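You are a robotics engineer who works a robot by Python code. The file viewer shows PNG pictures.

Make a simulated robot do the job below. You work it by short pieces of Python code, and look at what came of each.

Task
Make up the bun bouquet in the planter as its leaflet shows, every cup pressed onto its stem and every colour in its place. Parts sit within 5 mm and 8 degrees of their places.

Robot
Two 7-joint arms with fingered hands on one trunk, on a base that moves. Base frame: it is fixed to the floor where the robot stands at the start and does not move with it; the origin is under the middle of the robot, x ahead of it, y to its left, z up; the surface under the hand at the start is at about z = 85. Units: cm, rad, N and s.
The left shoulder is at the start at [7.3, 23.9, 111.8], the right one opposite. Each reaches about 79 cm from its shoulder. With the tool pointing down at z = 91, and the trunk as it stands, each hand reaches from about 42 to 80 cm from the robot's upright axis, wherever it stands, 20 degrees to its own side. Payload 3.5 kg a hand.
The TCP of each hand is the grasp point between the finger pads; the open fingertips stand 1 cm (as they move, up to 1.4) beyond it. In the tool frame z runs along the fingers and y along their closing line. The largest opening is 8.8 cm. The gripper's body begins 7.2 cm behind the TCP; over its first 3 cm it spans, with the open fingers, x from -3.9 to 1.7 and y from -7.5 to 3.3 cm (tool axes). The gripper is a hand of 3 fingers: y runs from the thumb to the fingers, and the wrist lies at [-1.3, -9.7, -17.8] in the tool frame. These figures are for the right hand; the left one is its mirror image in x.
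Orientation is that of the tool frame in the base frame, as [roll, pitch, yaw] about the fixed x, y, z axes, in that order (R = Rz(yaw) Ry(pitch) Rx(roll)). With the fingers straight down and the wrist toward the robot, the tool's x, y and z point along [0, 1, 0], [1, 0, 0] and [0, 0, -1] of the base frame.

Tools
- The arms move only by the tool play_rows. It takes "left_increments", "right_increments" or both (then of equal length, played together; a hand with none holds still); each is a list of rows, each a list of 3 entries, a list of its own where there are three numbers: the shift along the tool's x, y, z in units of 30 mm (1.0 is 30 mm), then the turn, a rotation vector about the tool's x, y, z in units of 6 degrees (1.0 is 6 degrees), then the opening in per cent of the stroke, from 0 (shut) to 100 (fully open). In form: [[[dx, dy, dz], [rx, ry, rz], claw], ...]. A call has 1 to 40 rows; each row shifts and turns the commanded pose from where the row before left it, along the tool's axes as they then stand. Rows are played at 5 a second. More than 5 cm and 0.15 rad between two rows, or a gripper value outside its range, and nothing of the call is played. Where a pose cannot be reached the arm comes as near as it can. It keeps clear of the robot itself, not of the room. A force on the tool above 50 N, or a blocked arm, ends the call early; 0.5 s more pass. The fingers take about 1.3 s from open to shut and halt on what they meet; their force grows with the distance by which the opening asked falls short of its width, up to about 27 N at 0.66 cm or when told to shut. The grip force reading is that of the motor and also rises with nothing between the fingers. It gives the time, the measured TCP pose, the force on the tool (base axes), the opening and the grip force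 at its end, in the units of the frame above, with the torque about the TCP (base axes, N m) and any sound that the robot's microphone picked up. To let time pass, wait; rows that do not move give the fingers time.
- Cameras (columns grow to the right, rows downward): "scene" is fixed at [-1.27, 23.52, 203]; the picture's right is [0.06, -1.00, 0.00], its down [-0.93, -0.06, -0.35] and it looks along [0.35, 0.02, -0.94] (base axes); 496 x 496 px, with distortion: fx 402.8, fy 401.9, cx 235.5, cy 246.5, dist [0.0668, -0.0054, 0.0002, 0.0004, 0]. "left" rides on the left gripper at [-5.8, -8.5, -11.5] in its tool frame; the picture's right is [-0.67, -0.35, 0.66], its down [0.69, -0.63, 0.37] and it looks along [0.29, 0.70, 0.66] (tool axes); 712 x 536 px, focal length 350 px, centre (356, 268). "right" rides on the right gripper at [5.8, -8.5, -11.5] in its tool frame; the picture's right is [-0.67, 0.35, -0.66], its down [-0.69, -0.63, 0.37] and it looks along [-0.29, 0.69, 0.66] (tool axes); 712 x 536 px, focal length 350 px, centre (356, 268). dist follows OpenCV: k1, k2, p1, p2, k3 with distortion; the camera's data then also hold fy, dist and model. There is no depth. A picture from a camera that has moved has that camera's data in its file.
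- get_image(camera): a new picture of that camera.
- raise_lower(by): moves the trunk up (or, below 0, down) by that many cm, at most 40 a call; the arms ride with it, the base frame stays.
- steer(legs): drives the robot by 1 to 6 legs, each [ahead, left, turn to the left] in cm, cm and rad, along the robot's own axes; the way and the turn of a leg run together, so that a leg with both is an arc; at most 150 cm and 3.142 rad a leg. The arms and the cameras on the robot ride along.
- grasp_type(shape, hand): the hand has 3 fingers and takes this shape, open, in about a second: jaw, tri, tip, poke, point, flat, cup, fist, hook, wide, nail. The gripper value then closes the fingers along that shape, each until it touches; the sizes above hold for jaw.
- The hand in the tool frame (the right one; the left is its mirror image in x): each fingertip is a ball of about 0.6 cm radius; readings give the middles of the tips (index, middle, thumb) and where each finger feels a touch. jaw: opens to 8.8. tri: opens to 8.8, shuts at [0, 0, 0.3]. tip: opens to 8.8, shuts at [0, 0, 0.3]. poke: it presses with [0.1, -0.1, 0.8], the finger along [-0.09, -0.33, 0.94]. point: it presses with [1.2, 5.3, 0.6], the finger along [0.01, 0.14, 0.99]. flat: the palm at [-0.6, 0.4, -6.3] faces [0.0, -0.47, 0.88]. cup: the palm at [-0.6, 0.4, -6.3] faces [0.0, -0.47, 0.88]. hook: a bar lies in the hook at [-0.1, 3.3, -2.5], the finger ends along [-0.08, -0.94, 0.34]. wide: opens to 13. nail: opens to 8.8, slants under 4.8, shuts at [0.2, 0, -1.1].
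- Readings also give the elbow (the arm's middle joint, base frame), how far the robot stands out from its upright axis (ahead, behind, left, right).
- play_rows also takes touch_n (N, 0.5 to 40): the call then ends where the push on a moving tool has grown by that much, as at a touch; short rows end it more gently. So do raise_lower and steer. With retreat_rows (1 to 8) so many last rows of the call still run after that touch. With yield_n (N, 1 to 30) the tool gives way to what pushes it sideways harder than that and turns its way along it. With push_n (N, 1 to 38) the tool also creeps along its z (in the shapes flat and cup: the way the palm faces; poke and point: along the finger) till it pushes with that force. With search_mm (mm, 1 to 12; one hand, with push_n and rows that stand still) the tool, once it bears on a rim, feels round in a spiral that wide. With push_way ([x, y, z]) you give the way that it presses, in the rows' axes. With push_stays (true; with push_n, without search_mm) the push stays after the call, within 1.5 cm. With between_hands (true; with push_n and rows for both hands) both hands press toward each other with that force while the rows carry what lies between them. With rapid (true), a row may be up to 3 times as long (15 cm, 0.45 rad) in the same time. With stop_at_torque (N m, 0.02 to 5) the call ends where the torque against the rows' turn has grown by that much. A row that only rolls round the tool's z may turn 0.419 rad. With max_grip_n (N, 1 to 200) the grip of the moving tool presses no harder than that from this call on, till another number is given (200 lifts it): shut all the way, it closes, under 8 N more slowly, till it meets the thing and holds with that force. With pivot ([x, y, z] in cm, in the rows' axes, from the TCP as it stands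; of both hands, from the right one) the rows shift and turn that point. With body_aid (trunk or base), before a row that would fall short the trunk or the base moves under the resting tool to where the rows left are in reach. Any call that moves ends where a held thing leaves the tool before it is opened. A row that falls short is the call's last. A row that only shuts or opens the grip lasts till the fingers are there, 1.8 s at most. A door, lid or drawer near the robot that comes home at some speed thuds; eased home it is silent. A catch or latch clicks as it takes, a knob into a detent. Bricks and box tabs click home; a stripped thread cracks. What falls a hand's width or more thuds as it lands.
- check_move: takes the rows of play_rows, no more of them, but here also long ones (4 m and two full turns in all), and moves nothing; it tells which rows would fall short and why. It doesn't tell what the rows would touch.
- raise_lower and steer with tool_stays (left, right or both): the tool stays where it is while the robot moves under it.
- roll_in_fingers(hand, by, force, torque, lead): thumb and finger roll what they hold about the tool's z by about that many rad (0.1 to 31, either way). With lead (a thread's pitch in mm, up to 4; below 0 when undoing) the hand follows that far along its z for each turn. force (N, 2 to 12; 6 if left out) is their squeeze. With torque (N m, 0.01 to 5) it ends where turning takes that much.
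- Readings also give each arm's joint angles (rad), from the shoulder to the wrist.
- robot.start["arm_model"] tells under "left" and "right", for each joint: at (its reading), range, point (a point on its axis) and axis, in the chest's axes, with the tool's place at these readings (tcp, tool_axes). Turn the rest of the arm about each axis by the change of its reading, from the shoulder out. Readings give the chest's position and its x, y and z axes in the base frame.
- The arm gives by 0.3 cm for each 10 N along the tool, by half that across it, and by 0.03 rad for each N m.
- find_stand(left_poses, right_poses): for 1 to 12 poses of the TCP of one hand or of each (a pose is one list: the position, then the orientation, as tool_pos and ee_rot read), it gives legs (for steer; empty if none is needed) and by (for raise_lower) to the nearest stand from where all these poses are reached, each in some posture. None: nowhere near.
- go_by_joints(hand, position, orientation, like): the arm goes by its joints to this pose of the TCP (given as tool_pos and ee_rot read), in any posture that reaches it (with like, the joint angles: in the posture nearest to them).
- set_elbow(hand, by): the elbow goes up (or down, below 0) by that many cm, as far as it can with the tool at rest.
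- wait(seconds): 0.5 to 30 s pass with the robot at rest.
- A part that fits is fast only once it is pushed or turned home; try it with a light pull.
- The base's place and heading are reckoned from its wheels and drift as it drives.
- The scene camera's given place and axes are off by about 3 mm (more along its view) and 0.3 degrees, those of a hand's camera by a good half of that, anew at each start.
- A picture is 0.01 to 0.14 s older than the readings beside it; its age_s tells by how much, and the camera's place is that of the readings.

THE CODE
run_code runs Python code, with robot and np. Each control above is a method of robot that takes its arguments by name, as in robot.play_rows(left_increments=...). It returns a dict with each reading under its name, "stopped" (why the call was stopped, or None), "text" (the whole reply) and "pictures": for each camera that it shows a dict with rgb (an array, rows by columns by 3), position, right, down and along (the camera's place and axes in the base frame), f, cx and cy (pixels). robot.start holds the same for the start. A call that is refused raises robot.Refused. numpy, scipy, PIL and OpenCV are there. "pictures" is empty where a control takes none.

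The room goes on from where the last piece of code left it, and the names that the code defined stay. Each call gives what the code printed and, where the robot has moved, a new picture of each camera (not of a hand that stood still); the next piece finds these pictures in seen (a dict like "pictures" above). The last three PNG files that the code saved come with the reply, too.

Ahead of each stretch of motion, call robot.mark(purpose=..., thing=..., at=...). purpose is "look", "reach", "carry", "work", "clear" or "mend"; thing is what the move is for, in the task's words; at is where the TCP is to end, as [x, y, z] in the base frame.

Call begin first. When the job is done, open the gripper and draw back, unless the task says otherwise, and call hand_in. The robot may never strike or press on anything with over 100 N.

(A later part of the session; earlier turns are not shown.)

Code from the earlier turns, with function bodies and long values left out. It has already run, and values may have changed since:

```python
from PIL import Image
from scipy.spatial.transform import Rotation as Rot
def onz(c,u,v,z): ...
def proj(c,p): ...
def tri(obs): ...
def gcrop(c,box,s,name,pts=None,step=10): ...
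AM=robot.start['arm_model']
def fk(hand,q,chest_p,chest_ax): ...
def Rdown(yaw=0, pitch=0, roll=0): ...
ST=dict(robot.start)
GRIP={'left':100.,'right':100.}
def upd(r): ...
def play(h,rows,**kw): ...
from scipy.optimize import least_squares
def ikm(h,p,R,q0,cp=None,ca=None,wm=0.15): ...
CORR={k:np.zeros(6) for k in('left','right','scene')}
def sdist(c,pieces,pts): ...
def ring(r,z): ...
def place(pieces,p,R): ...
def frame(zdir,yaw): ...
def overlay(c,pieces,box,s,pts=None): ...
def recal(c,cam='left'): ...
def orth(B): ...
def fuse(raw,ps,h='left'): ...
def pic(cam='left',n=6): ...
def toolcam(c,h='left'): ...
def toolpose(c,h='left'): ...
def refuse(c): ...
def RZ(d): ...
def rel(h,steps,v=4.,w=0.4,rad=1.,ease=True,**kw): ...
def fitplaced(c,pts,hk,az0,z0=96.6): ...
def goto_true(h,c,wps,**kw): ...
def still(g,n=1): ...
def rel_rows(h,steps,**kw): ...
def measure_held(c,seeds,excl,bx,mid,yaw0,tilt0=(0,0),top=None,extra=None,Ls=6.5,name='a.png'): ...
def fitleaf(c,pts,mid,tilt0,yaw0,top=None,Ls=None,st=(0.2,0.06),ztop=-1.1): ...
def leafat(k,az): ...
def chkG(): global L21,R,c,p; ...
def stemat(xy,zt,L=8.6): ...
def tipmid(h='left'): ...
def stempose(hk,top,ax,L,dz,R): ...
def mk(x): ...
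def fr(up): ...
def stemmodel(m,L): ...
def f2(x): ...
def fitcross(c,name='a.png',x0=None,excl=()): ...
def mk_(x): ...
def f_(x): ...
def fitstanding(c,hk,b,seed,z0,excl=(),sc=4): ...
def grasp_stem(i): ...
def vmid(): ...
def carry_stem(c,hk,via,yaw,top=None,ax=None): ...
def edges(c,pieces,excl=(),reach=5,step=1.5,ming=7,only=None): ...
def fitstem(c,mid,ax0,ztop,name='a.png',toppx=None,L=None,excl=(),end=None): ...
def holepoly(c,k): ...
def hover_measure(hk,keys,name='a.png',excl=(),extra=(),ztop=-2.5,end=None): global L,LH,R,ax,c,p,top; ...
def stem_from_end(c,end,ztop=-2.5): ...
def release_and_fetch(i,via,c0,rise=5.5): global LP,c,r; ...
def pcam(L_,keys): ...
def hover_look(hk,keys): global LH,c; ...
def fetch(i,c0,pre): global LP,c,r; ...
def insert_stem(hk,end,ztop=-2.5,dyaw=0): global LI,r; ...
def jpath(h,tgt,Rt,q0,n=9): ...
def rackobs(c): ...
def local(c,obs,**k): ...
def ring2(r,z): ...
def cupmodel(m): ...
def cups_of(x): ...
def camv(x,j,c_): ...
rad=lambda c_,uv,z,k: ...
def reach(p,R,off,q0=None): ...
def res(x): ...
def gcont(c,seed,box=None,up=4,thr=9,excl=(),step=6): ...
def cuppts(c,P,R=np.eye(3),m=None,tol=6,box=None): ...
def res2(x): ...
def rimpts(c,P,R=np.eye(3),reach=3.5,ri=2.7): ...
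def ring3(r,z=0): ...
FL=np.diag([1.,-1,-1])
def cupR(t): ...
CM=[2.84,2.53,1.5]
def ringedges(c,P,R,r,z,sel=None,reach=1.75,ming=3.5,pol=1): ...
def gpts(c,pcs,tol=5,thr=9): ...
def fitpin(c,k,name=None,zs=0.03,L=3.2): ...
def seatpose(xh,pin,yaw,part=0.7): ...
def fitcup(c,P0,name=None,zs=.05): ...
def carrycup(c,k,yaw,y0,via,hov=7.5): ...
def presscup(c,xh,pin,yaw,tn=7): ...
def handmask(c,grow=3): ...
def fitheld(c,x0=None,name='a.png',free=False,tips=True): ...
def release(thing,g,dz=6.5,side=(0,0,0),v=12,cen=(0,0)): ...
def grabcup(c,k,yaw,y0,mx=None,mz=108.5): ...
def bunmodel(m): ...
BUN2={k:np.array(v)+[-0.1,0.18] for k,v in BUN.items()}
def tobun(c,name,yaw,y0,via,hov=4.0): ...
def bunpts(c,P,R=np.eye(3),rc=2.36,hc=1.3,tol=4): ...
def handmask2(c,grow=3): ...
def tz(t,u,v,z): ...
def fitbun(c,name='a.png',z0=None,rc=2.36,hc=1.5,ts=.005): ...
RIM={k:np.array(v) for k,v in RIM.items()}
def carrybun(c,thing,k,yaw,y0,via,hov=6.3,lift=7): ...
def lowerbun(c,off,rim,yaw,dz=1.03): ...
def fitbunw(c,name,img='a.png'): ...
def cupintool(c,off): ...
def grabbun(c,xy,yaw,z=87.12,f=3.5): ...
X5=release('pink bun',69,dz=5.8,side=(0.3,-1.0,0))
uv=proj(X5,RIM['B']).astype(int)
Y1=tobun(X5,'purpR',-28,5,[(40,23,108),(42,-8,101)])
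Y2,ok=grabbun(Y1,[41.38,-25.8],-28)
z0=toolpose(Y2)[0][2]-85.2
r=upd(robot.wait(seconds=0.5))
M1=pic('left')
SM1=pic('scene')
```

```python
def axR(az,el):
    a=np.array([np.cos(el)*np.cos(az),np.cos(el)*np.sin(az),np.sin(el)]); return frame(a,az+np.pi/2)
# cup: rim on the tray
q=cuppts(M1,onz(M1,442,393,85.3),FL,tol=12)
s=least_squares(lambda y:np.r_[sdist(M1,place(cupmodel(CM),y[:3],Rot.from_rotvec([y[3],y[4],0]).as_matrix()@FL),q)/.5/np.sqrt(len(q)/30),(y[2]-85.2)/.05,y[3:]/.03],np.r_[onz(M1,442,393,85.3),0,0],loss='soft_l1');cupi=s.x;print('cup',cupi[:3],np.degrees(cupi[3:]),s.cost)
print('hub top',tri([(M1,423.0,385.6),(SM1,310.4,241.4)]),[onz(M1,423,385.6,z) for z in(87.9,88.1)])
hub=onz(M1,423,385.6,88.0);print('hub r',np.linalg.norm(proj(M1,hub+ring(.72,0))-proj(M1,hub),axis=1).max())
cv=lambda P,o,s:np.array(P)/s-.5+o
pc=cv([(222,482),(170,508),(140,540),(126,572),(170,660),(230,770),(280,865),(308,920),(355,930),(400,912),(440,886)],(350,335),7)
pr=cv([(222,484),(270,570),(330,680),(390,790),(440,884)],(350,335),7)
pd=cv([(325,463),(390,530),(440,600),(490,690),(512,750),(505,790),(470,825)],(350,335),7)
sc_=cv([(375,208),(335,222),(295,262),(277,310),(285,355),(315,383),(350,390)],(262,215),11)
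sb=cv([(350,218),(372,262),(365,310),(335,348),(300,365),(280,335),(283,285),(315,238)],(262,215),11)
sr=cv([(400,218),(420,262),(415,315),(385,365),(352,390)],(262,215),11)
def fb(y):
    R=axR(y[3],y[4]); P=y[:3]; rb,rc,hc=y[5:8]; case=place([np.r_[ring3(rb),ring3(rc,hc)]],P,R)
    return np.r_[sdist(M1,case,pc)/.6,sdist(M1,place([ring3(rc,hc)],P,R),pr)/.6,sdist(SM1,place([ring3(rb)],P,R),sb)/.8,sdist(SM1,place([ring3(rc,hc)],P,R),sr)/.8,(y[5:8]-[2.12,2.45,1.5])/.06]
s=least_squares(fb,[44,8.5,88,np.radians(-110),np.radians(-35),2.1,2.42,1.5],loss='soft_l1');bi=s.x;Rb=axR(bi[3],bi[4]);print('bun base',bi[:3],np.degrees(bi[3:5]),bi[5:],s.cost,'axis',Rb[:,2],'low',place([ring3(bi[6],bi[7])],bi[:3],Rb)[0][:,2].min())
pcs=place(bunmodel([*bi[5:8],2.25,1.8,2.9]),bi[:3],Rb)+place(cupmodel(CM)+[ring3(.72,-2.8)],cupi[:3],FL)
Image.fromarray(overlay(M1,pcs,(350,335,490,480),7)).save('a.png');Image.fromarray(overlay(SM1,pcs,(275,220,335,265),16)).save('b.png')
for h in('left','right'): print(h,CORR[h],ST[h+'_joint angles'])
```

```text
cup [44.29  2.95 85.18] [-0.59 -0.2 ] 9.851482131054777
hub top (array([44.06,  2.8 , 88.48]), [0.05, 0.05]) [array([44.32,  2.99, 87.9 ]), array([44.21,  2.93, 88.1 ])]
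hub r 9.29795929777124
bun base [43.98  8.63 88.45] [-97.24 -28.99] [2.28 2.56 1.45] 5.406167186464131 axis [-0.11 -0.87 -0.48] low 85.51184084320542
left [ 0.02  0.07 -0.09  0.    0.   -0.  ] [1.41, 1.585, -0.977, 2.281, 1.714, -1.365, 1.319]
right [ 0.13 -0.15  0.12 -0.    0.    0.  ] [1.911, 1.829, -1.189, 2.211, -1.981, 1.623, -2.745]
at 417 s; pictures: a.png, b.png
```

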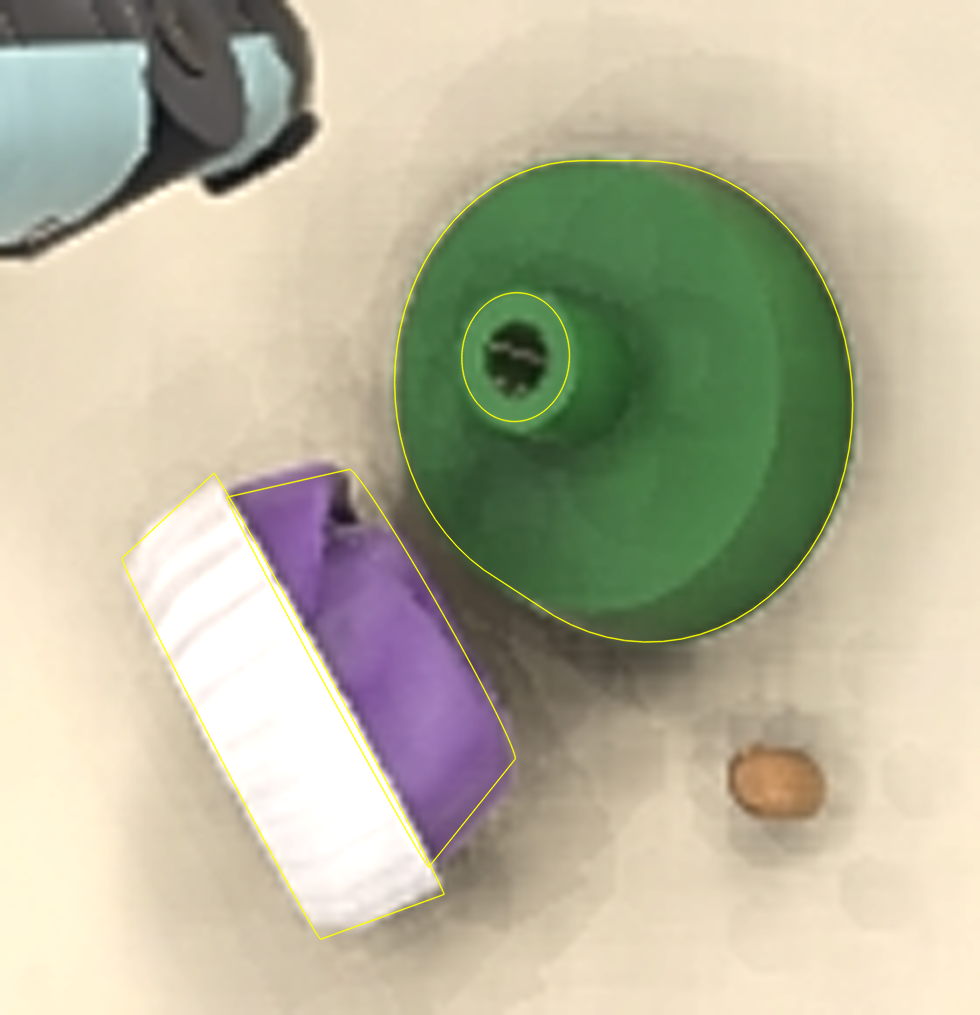

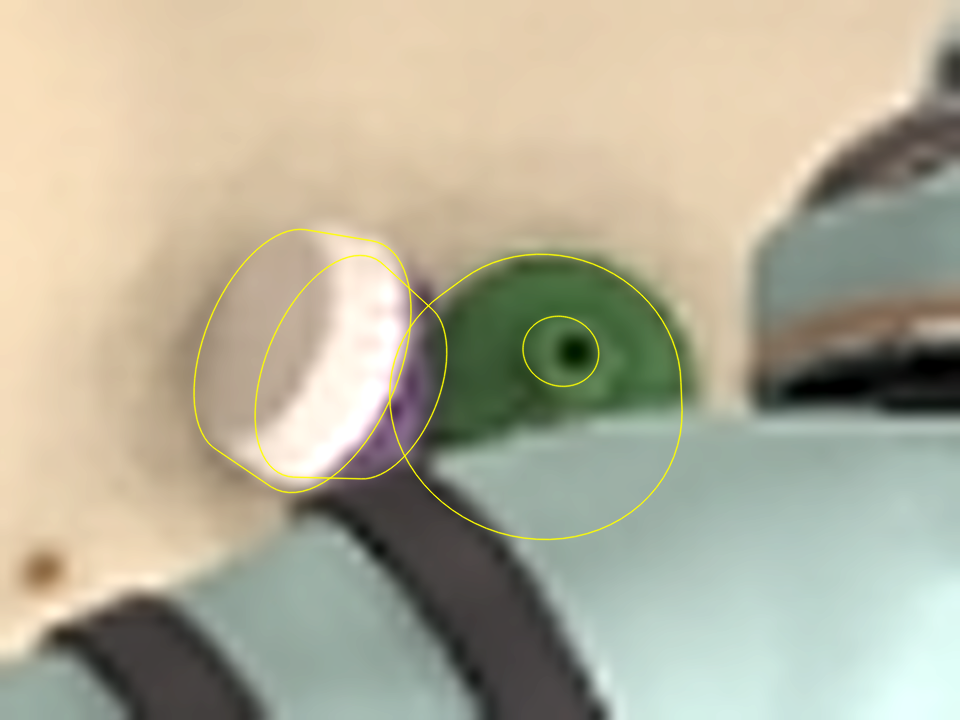

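```python
print(Rdown(0,0,30)[:,2])
def sweep(h,poses,q0=None,show=True):
    lo,hi=np.array(AM[h]['range']).T; q=np.array(ST[h+'_joint angles']) if q0 is None else q0; out=[]
    for p,R in poses:
        q,e=ikm(h,np.array(p,float),R,q); pts=fk(h,q,ST['chest position'],ST['chest axes'])[2]; out.append(q)
        if show: print(np.round(p,1),'z',R[:,2],'e %.2f m %.2f'%(e,np.minimum(q-lo,hi-q).min()),q,'elb',pts[3].round(0),'wr',pts[5].round(0))
    return out
G=np.array([43.9,7.6,87.6])
print('left');sweep('left',[(G+[0,-4,10],Rdown(-10,0,20)),(G+[0,-4,6],Rdown(-7,0,38)),(G,Rdown(-7,0,50)),(G+[0,0,6],Rdown(-7,0,45)),(G+[3,-5,8],Rdown(-7,0,15)),(G+[5,-10,8],Rdown(-7,0,-20)),(G+[5,-15,5],Rdown(-7,0,-50)),([49,-10,86.6],Rdown(-7,0,-62))])
print('right');sweep('right',[([40,-35,108],Rdown(10,0,15)),([43,-15,100],Rdown(0,0,40)),(G+[0,-5,5],Rdown(-7,0,58)),(G,Rdown(-7,0,60)),(G+[0,-5,8],Rdown(0,0,45)),([43,-12,95],Rdown(10,0,10)),([43,-25,93],Rdown(20,0,-25)),([43,-27,86.6],Rdown(30,0,-48))])
None
```

```text
[ 0.    0.5  -0.87]
left
[43.9  3.6 97.6] z [ 0.06  0.34 -0.94] e 0.00 m 0.32 [ 1.38  1.43 -1.12  2.19  1.43 -1.62  1.38] elb [ 17.  24. 116.] wr [ 34.   0. 115.]
[43.9  3.6 93.6] z [ 0.08  0.61 -0.79] e 0.00 m 0.33 [ 1.39  1.22 -1.3   2.19  1.32 -2.05  1.64] elb [ 22.  21. 113.] wr [ 33.  -5. 108.]
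[43.9  7.6 87.6] z [ 0.09  0.76 -0.64] e 0.00 m 0.40 [ 1.27  1.17 -1.44  2.11  1.07 -2.1   1.65] elb [ 22.  21. 110.] wr [ 33.  -4. 100.]
[43.9  7.6 93.6] z [ 0.09  0.7  -0.71] e 0.00 m 0.32 [ 1.37  1.29 -1.34  2.19  1.23 -2.05  1.57] elb [ 21.  22. 114.] wr [ 33.  -3. 107.]
[46.9  2.6 95.6] z [ 0.03  0.26 -0.97] e 0.00 m 0.46 [ 1.35  1.34 -1.12  2.05  1.4  -1.55  1.38] elb [ 19.  23. 115.] wr [ 37.   0. 113.]
[48.9 -2.4 95.6] z [-0.04 -0.34 -0.94] e 0.00 m 0.64 [ 1.15  1.34 -0.92  1.87  1.62 -1.02  1.13] elb [ 18.  24. 112.] wr [ 40.   6. 112.]
[48.9 -7.4 92.6] z [-0.09 -0.76 -0.64] e 0.00 m 0.77 [ 0.84  1.16 -0.71  1.75  1.87 -0.68  0.8 ] elb [ 17.  23. 104.] wr [ 41.   8. 103.]
[ 49.  -10.   86.6] z [-0.11 -0.88 -0.47] e 0.00 m 0.83 [ 0.66  0.91 -0.59  1.58  2.03 -0.65  0.49] elb [16. 20. 96.] wr [41.  7. 94.]
right
[ 40 -35 108] z [-0.04  0.25 -0.97] e 0.00 m 0.33 [ 1.76  1.28 -1.14  2.18 -2.13  1.39 -2.22] elb [ 22. -69. 122.] wr [ 31. -42. 125.]
[ 43 -15 100] z [ 0.    0.64 -0.77] e 0.00 m 0.19 [ 1.71  0.71 -1.37  1.95 -2.67  1.14 -1.31] elb [ 31. -56. 116.] wr [ 33. -27. 113.]
[43.9  2.6 92.6] z [ 0.1   0.84 -0.53] e 1.13 m 0.00 [ 2.26 -0.09 -2.2   1.33 -2.86  0.69  0.28] elb [ 25. -30. 122.] wr [ 32. -11. 102.]
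[43.9  7.6 87.6] z [ 0.11  0.86 -0.5 ] e 0.27 m 0.00 [ 2.17 -0.4  -2.48  0.97 -2.86  0.58  0.61] elb [ 21. -25. 115.] wr [32. -7. 96.]
[43.9  2.6 95.6] z [ 0.    0.71 -0.71] e 0.00 m 0.29 [ 2.4  -0.06 -2.25  1.31 -2.57  0.38  0.06] elb [ 23. -30. 126.] wr [ 34. -11. 107.]
[ 43 -12  95] z [-0.03  0.17 -0.98] e 0.00 m 0.34 [ 2.49  0.21 -2.23  1.62 -1.81  0.54 -1.3 ] elb [ 24. -36. 132.] wr [ 34. -18. 112.]
[ 43 -25  93] z [ 0.14 -0.4  -0.91] e 0.00 m 0.28 [ 2.49  0.27 -2.28  1.84 -2.08  0.97 -1.73] elb [ 24. -38. 132.] wr [ 32. -22. 110.]
[ 43.  -27.   86.6] z [ 0.37 -0.64 -0.67] e 0.00 m 0.27 [ 2.28  0.09 -2.29  1.8  -2.5   1.4  -1.92] elb [ 27. -35. 125.] wr [ 28. -21.  99.]
at 417 s; pictures: none, as the robot has not moved
```

```python
Rg=Rdown(-7,0,52); Mb=np.array([44.06,7.72,87.48]); Gt=Mb+Rg@[0,0.15,-0.3]
robot.mark(purpose='mend',thing='purple bun',at=Gt.tolist())
GRIP['left']=0
pre=Gt-5.2*Rg[:,2]+[0,0,1.2]
r=goto_true('left',M1,[(pre+[-0.8,-1.5,4],Rdown(-9,0,36),70),(pre,Rg,80,7)],v=12,w=.55,rad=3)
M2=pic('left'); print(ST['left_joint angles'],ST['left_elbow'],toolpose(M2)[0])
Pb=np.array([44.2,8.85,88.1])
pcs=place(bunmodel([2.15,2.45,1.5,2.25,1.8,2.9]),Pb,Rb)+place(cupmodel(CM)+[ring3(.78,-2.8)],cupi[:3],FL)
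Image.fromarray(overlay(M2,pcs,(330,240,600,480),4)).save('a.png')
```

```text
t=419.6 left pos=[43.66  3.29 92.2 ] yaw=-7.4 z_ax=[0.099, 0.782, -0.615] F=[0.6, 0.3, 0.1] T=[0.01, 0.02, 0.05] open=6.84 ff=0.0 stopped=None
[1.452, 1.091, -1.475, 2.169, 1.368, -2.365, 1.833] [24.84, 18.32, 112.69] [43.67  3.39 92.18]
at 420 s; pictures: scene, left, a.png
```

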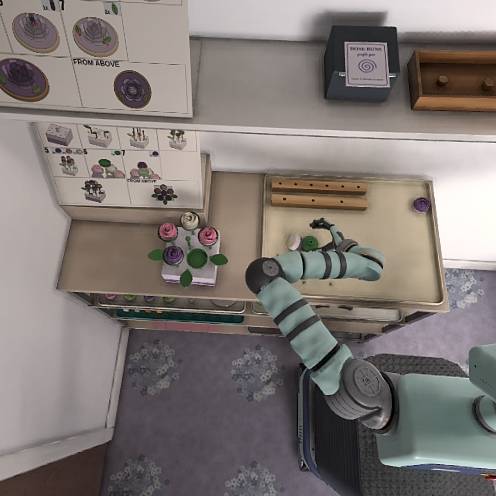

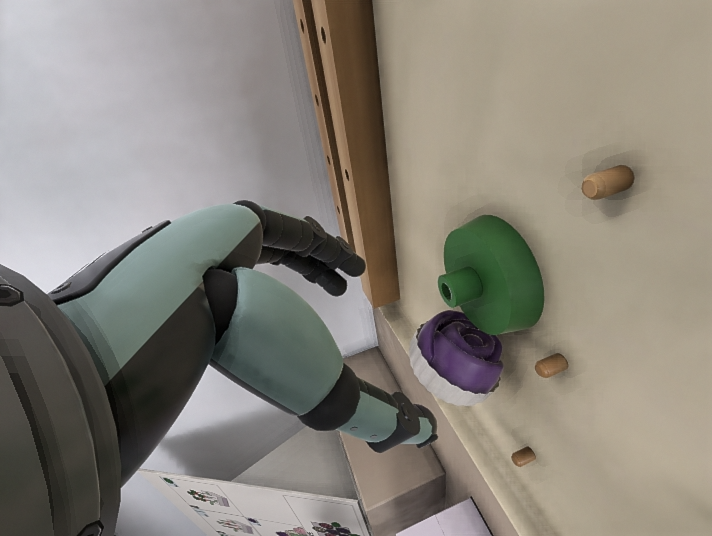

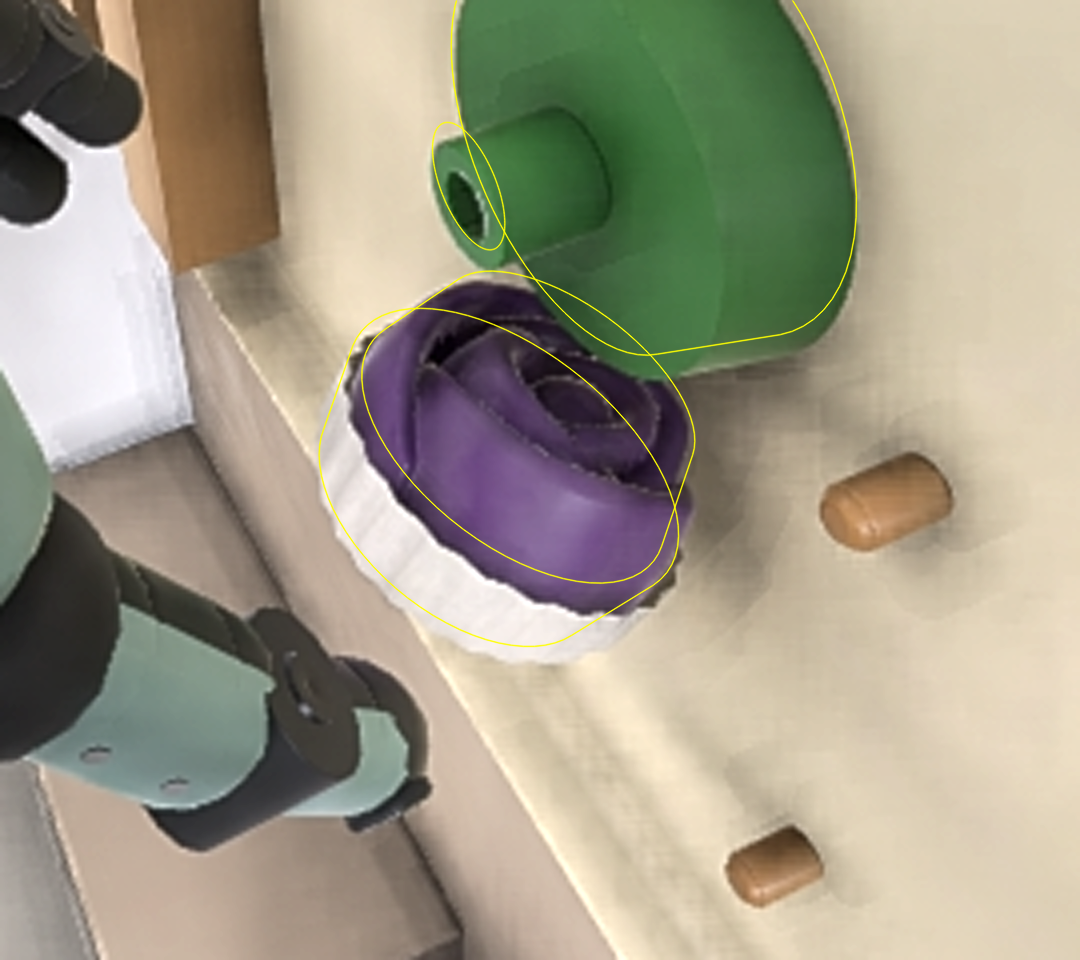

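```python
CUPM=lambda:[np.r_[ring3(2.84),ring3(2.53,-1.5)],np.r_[ring3(.78,-1.5),ring3(.78,-2.8)]]
q=gpts(M2,place(CUPM(),cupi[:3],FL),tol=8)
s=least_squares(lambda d:np.r_[sdist(M2,place(CUPM(),cupi[:3]+d,FL),q)/.6/np.sqrt(len(q)/30),d/.2],np.zeros(3),loss='soft_l1');dM=s.x;print('shift',dM,s.cost)
pr2=cv([(362,340),(345,385),(352,425),(380,470),(415,520),(470,565),(530,600),(590,615),(650,605),(680,570)],(330,240),4)
pc2=cv([(322,410),(320,470),(345,545),(400,610),(470,648),(540,664),(600,648),(640,620)],(330,240),4)
def fb2(y):
    R=axR(y[3],y[4]); P=y[:3]; rb,rc,hc=y[5:8]; cs=[np.r_[ring3(rb),ring3(rc,hc)]]; rg=[ring3(rc,hc)]; d=y[8:11]
    return np.r_[sdist(M1,place(cs,P,R),pc)/.6,sdist(M1,place(rg,P,R),pr)/.6,sdist(M2,place(rg,P+d,R),pr2)/.8,sdist(M2,place(cs,P+d,R),pc2)/.8,(y[5:8]-[2.15,2.45,1.5])/.05,(d-dM)/.05]
s=least_squares(fb2,np.r_[Pb,bi[3:5],2.15,2.45,1.5,dM],loss='soft_l1');b2=s.x;Rb=axR(b2[3],b2[4]);Pb=b2[:3]+b2[8:11]
print('base (M2 frame)',Pb,np.degrees(b2[3:5]),b2[5:8],s.cost,'low',place([ring3(b2[6],b2[7])],b2[:3],Rb)[0][:,2].min())
pcs=place([np.r_[ring3(b2[5]),ring3(b2[6],b2[7])],ring3(b2[6],b2[7])],Pb,Rb)+place(CUPM(),cupi[:3]+dM,FL)
Image.fromarray(overlay(M2,pcs,(390,200,590,430),4.5,np.r_[pr2,pc2])).save('a.png')
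```

```text
shift [-0.1   0.22  0.05] 14.675564763085731
base (M2 frame) [44.18  9.05 88.03] [-97.51 -28.49] [2.32 2.54 1.45] 13.118628861814129 low 85.056183919546
at 420 s; pictures: a.png
```

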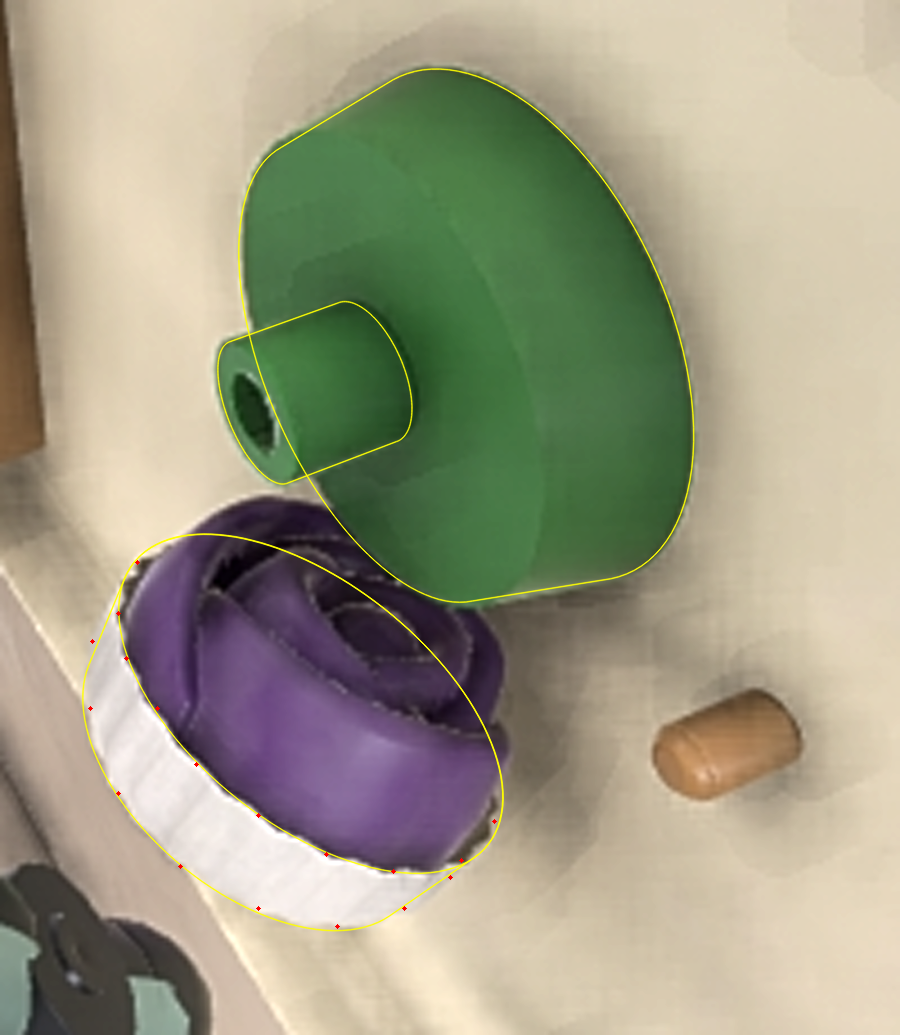

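```python
Rg=Rdown(-7.5,0,53); Mb=np.array([44.05,8.03,87.45]); Gt=Mb+Rg@[0.04,0.13,-0.32]
r=goto_true('left',M2,[(Gt-2.5*Rg[:,2]+[0,0,.2],Rg,78),(Gt,Rg,73,4)],v=6,rad=1,extra=still(0,3),max_grip_n=4.5)
print(r['left_fingertips'],r.get('left_touch'),r.get('heard'))
M3=pic('left'); print(toolpose(M3)[0]-Gt)
pcs=place([np.r_[ring3(b2[5]),ring3(b2[6],b2[7])],ring3(b2[6],b2[7])],Pb,Rb)
Image.fromarray(overlay(M3,pcs,(305,255,465,415),6)).save('a.png')
```

```text
t=424.1 left pos=[44.15  7.8  87.58] yaw=-7.3 z_ax=[0.102, 0.794, -0.599] F=[-0.1, 0.7, 0.3] T=[-0.02, -0.02, -0.01] open=4.24 ff=4.8 stopped=None
[[-0.81, 2.61, 0.31], [0.68, 2.57, 0.32], [0.03, -2.92, 0.24]] [[-0.58, 2.26, 0.43], [0.66, 2.19, 0.29], [0.02, -2.47, 0.28]] None
[ 0.06 -0.03 -0.06]
at 424 s; pictures: scene, left, a.png
```

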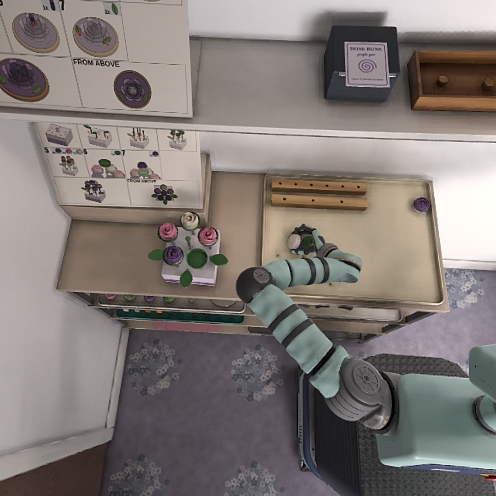

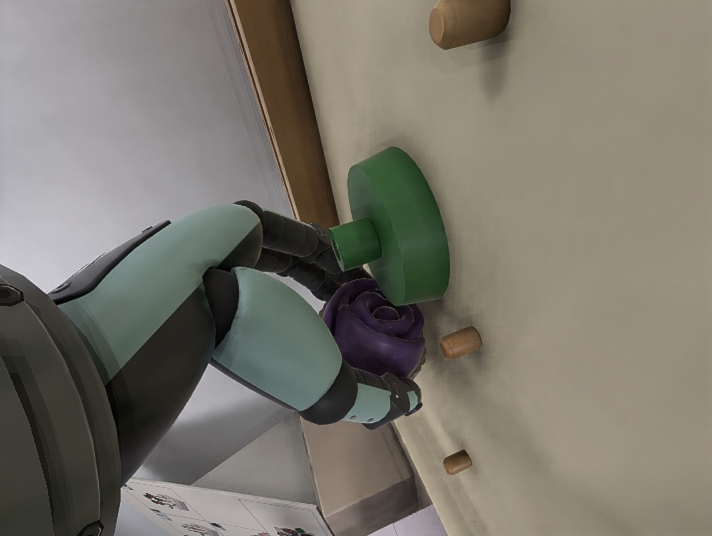

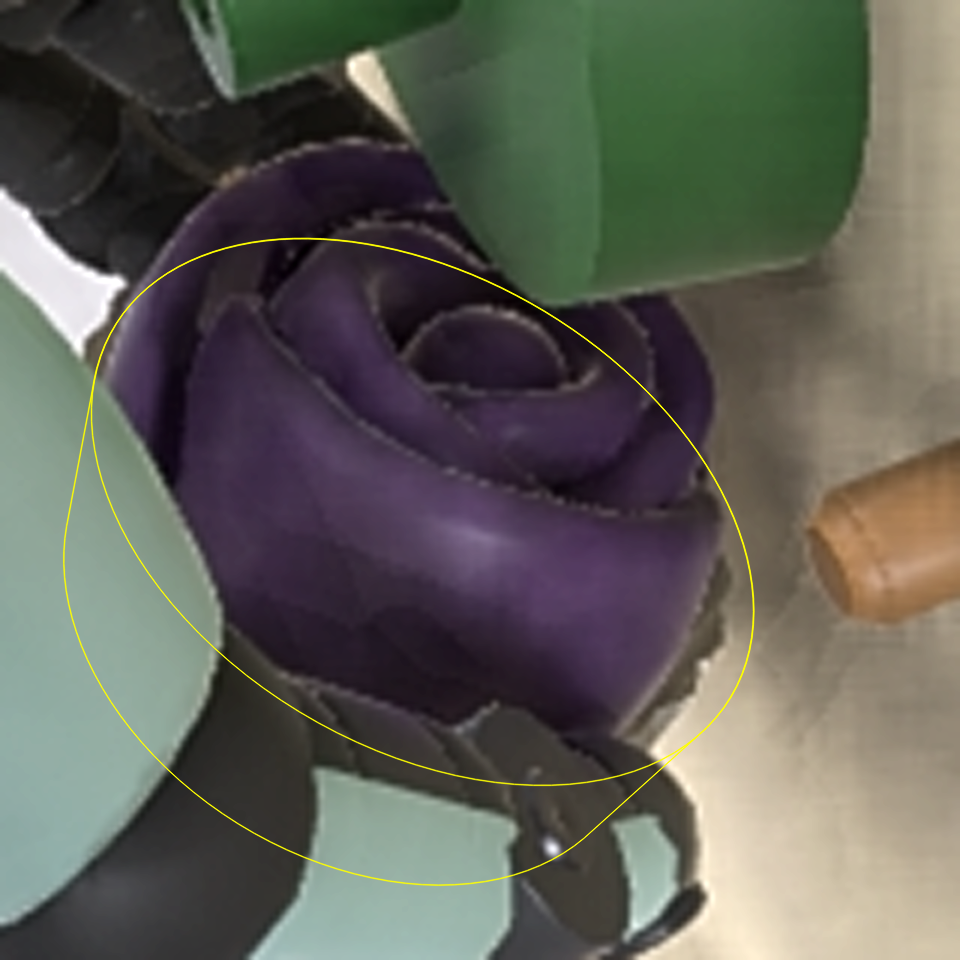

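```python
p,R=toolpose(M3)
Rs=Rdown(-7.5,0,-60)
robot.mark(purpose='mend',thing='purple bun',at=[48.5,-19,86.7])
wps=[(p+[0.2,0.8,4.6],R,0,7),(np.array([48,-1,92.8]),Rdown(-7.5,0,15),0),(np.array([48.7,-12,91.5]),Rdown(-7.5,0,-35),0),(np.array([48.5,-19,88.8]),Rs,0)]
r=goto_true('left',M3,wps,v=10,w=.5,rad=2)
print(r['left_fingertips'],r.get('left_touch'),r.get('heard'),r['left_joint angles'],r['left_elbow'])
M4=pic('left'); gcrop(M4,(305,255,465,415),6,'a.png')
```

```text
t=429.5 left pos=[ 48.56 -19.2   88.95] yaw=-7.6 z_ax=[-0.111, -0.86, -0.498] F=[0.5, -0.1, -0.9] T=[0.01, -0.02, -0.01] open=4.18 ff=4.3 stopped=None
[[-0.81, 2.61, 0.31], [0.68, 2.57, 0.32], [0.03, -2.92, 0.24]] [[-0.66, 2.27, 0.43], [0.72, 2.16, 0.29], [-0.03, -2.54, 0.3]] None [0.979, 0.967, -1.011, 1.735, 1.501, -0.339, 1.075] [21.34, 19.03, 101.25]
at 430 s; pictures: scene, left, a.png
```

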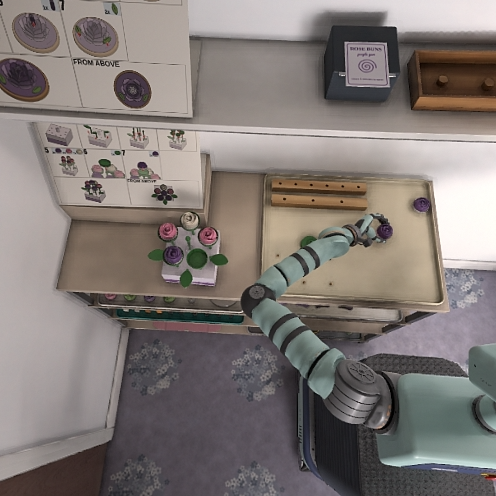

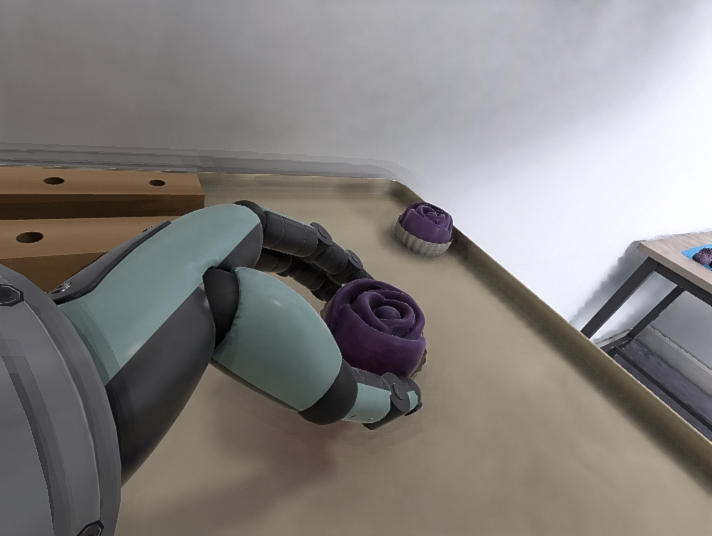

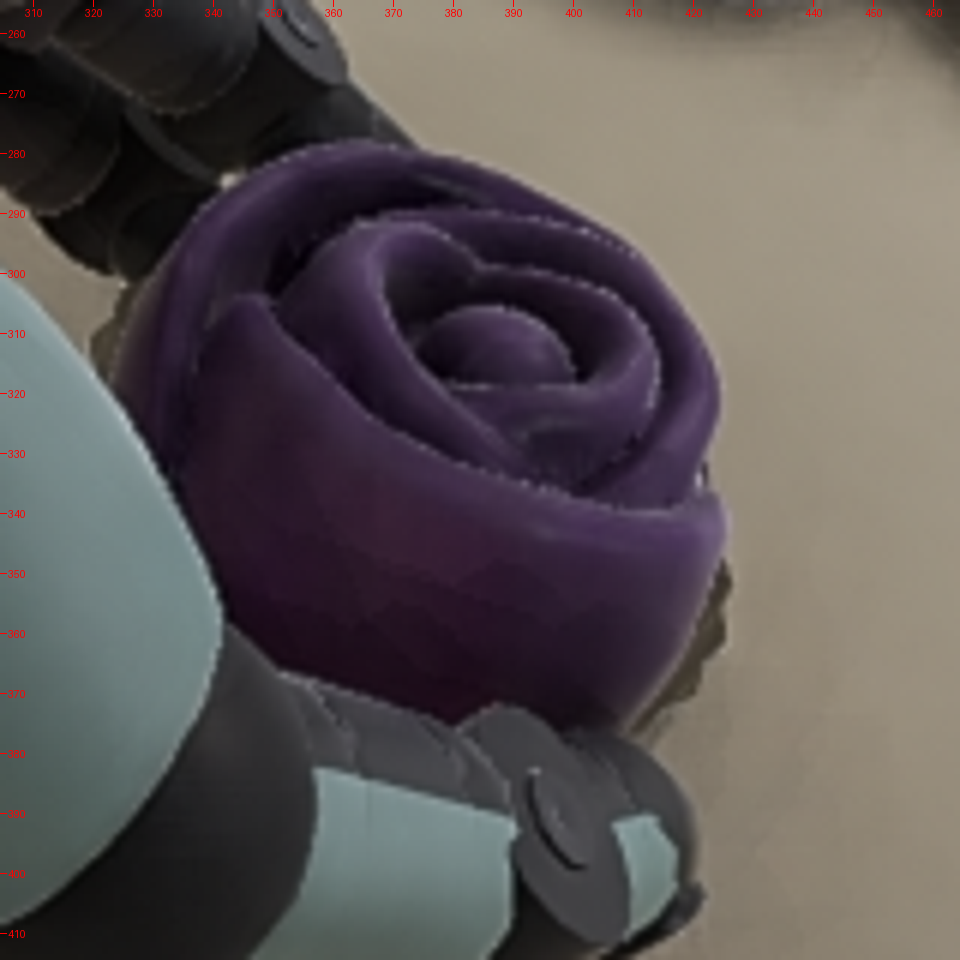

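```python
r=rel('left',[([0,0,-1.5],None,0),([0,0,-2.6],None,0,1.2)],v=2.5,ease=False,touch_n=2.0)
print(r['left_fingertips'],r.get('left_touch'),r.get('heard'),r['left_elbow'])
```

```text
t=431.5 left pos=[ 48.55 -19.03  86.79] yaw=-7.6 z_ax=[-0.112, -0.859, -0.499] F=[0.0, -0.1, 0.3] T=[-0.01, -0.01, -0.02] open=4.18 ff=4.5 stopped=stopped in row 7 (left hand): the force on the tool changed by as much as was asked; the commanded pose now lies on the row's line, as far along as the tool got
[[-0.81, 2.61, 0.31], [0.68, 2.57, 0.32], [0.03, -2.92, 0.24]] [[-0.59, 2.2, 0.4], [0.74, 2.22, 0.31], [0.0, -2.48, 0.26]] None [21.21, 18.49, 100.01]
at 432 s; pictures: scene, left
```

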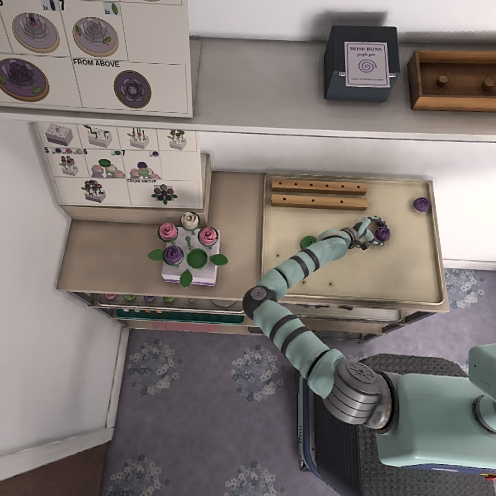

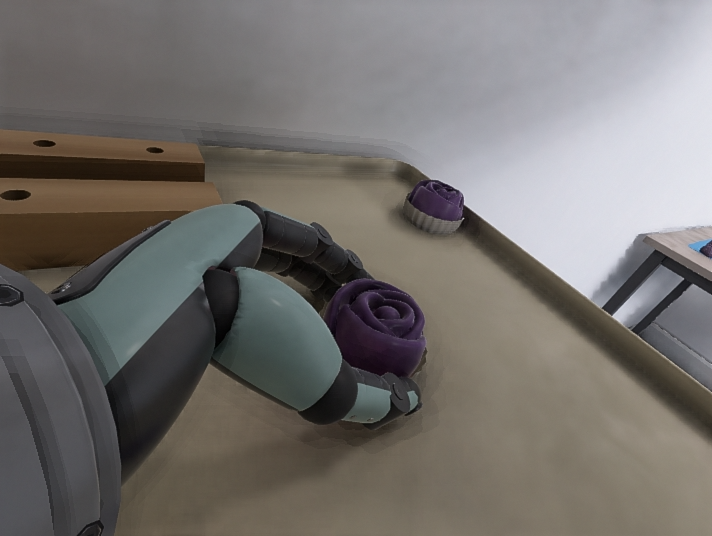

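```python
M5=pic('left',3); p,R=toolpose(M5)
BUN2['purpR']=(p+R@[0,-0.12,0.3])[:2]+[0,0.05]; print(BUN2['purpR'])
robot.mark(purpose='mend',thing='purple bun',at=[*BUN2['purpR'],87.0])
r=play('left',still(77))
hv=np.r_[BUN2['purpR'],91.2]
r=goto_true('left',M5,[(p+[0,0.2,1.6],Rdown(-7.5,0,-52),77),(hv,Rdown(-15),76)],v=8,w=.62,rad=1)
M6=pic('left'); print(ST['left_joint angles'],ST['left_elbow'])
xy=fitbunw(M6,'purpR')
```

```text
[ 48.48 -19.3 ]
t=432.9 left pos=[ 48.55 -19.02  86.8 ] yaw=-7.5 z_ax=[-0.111, -0.859, -0.499] F=[0.3, -0.6, 0.5] T=[0.0, -0.02, 0.0] open=6.84 ff=0.0 stopped=None
t=435.4 left pos=[ 48.26 -19.2   91.38] yaw=-14.8 z_ax=[-0.007, -0.001, -1.0] F=[0.3, 0.0, 1.3] T=[-0.02, 0.01, -0.04] open=6.42 ff=0.1 stopped=None
[1.496, 0.827, -1.258, 1.838, 1.325, -1.456, 1.599] [28.71, 11.51, 111.03]
purpR [ 48.37 -18.99] was [ 48.48 -19.3 ] 103
at 435 s; pictures: scene, left, a.png
```

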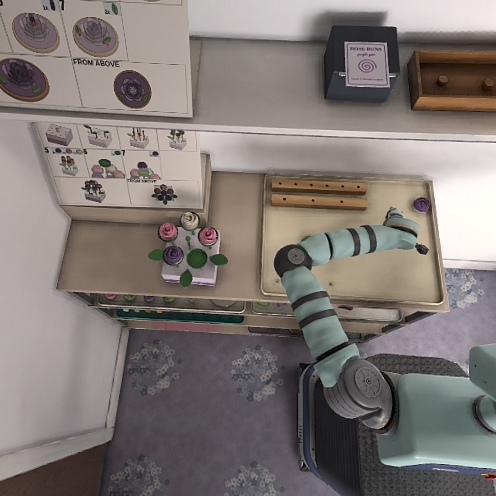

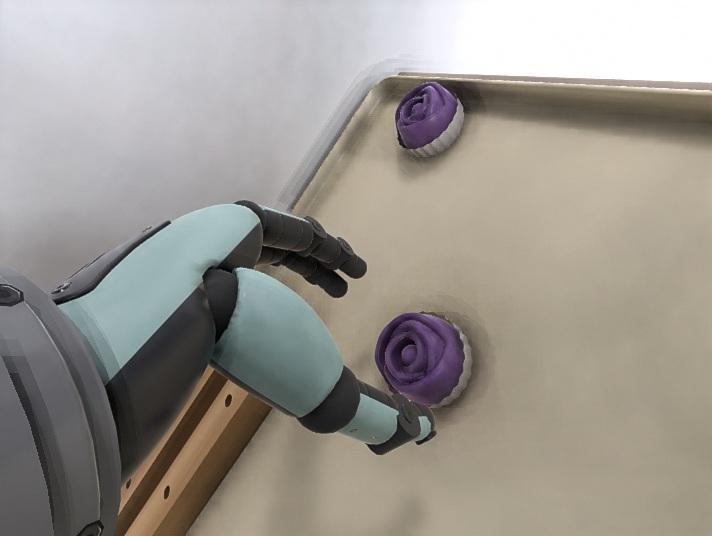

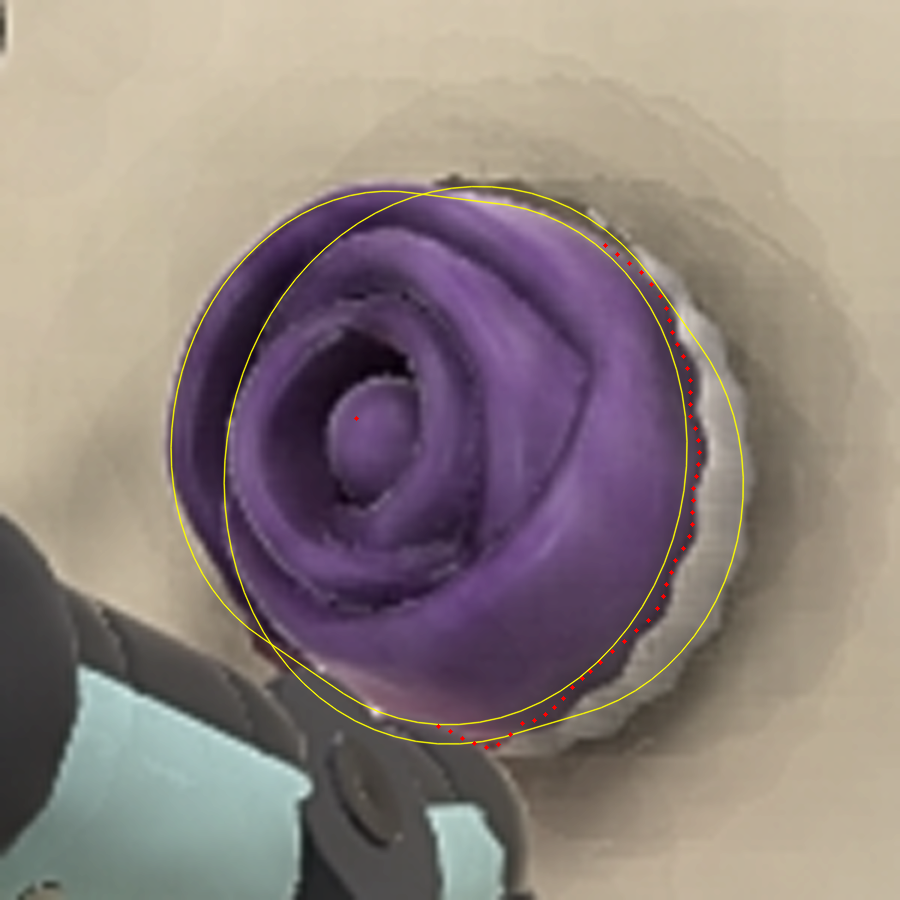

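```python
M7,ok=grabbun(M6,xy+[-0.06,0.0],-15,z=86.9,f=4.0)
z0=toolpose(M7)[0][2]-85.2; xb=fitbun(M7,z0=z0)
```

```text
t=438.4 left pos=[ 48.44 -19.11  86.94] yaw=-15.2 z_ax=[0.002, 0.001, -1.0] F=[0.3, -0.9, 0.2] T=[-0.02, -0.01, 0.01] open=4.27 ff=3.7 stopped=None
[ 48.5  -19.16  86.92] [[-0.82, 2.7, 0.37], [0.64, 2.82, 0.2], [0.06, -2.81, 0.33]] [[-0.61, 2.26, 0.28], [0.71, 2.3, 0.23], [0.12, -2.24, 0.22]]
sound grip True
bun base in tool [0.17 0.03 1.73] tilt [0.01 0.01] 84 cost 3.4
at 438 s; pictures: scene, left, a.png
```

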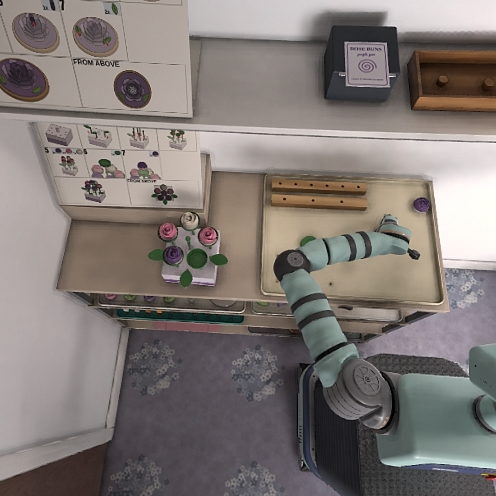

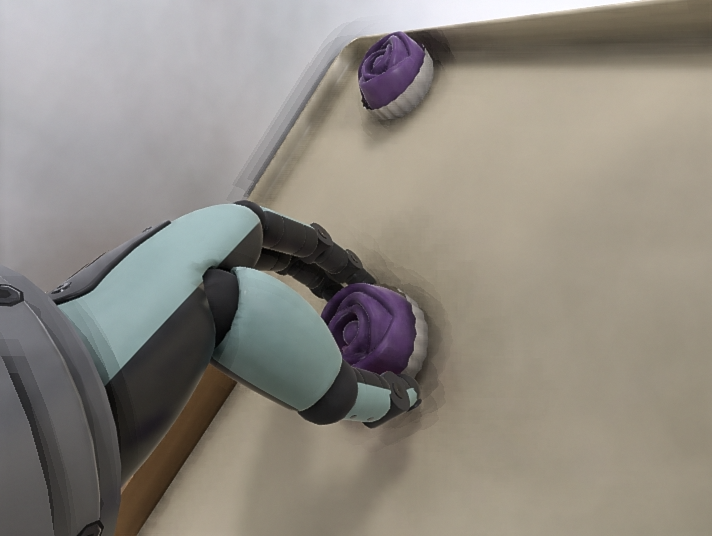

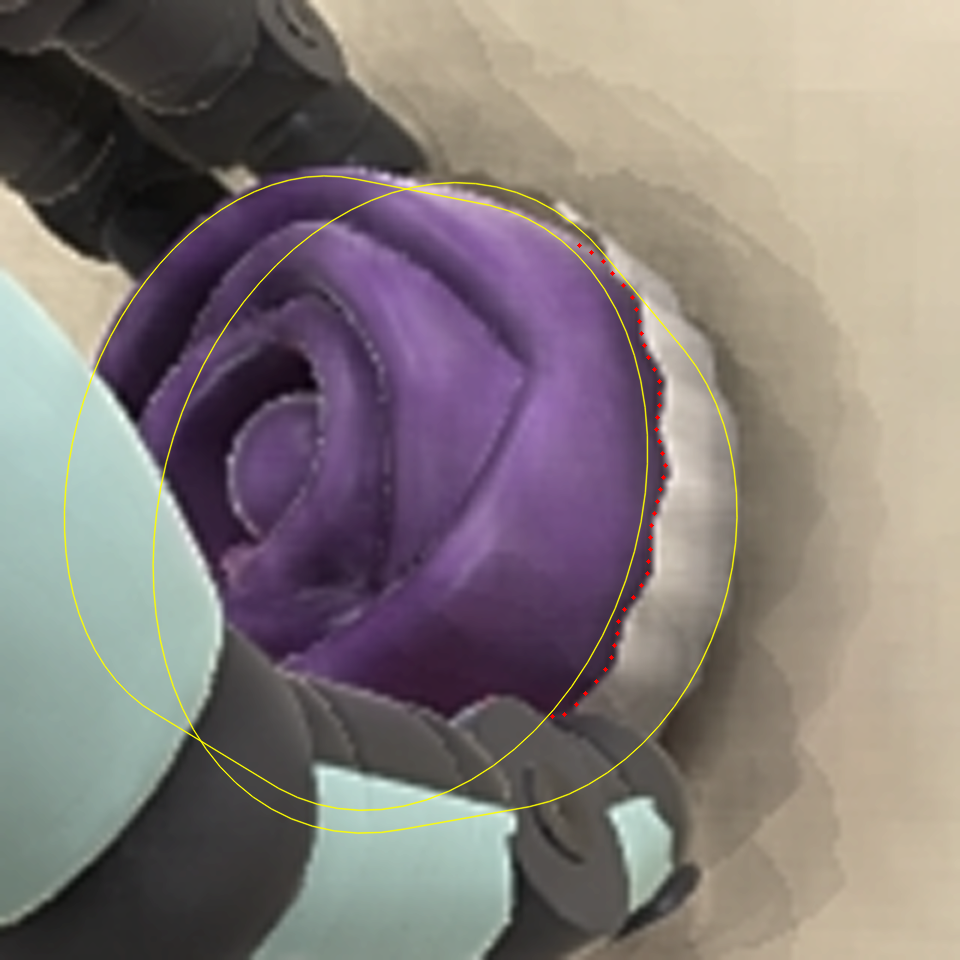

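```python
Y3=carrybun(M7,'purple bun','D',8,-15,[(39,0,99),(34,23,108)],lift=5.5)
if not ST['stopped']:
    xb=fitbun(Y3,z0=z0); xc=fitcup(Y3,RIM['D'],'b.png')
```

```text
t=443.9 left pos=[ 32.06  35.55 107.91] yaw=8.0 z_ax=[-0.001, -0.003, -1.0] F=[0.3, 0.3, -0.2] T=[-0.01, -0.04, -0.02] open=4.23 ff=3.6 stopped=None
[1.485, 2.25, -1.377, 1.663, 2.321, -1.115, 0.185] [-5.01, 26.23, 124.21] [[-0.82, 2.7, 0.37], [0.64, 2.82, 0.2], [0.06, -2.81, 0.33]] [[-0.59, 2.22, 0.28], [0.69, 2.4, 0.33], [0.07, -2.38, 0.13]]
bun base in tool [0.2  0.02 1.73] tilt [-0.01  0.01] 82 cost 3.2
cup rim [ 32.19  35.49 101.91] tilt [-1.06  0.04] n 118 71 cost 14.0
at 444 s; pictures: scene, left, a.png, b.png
```

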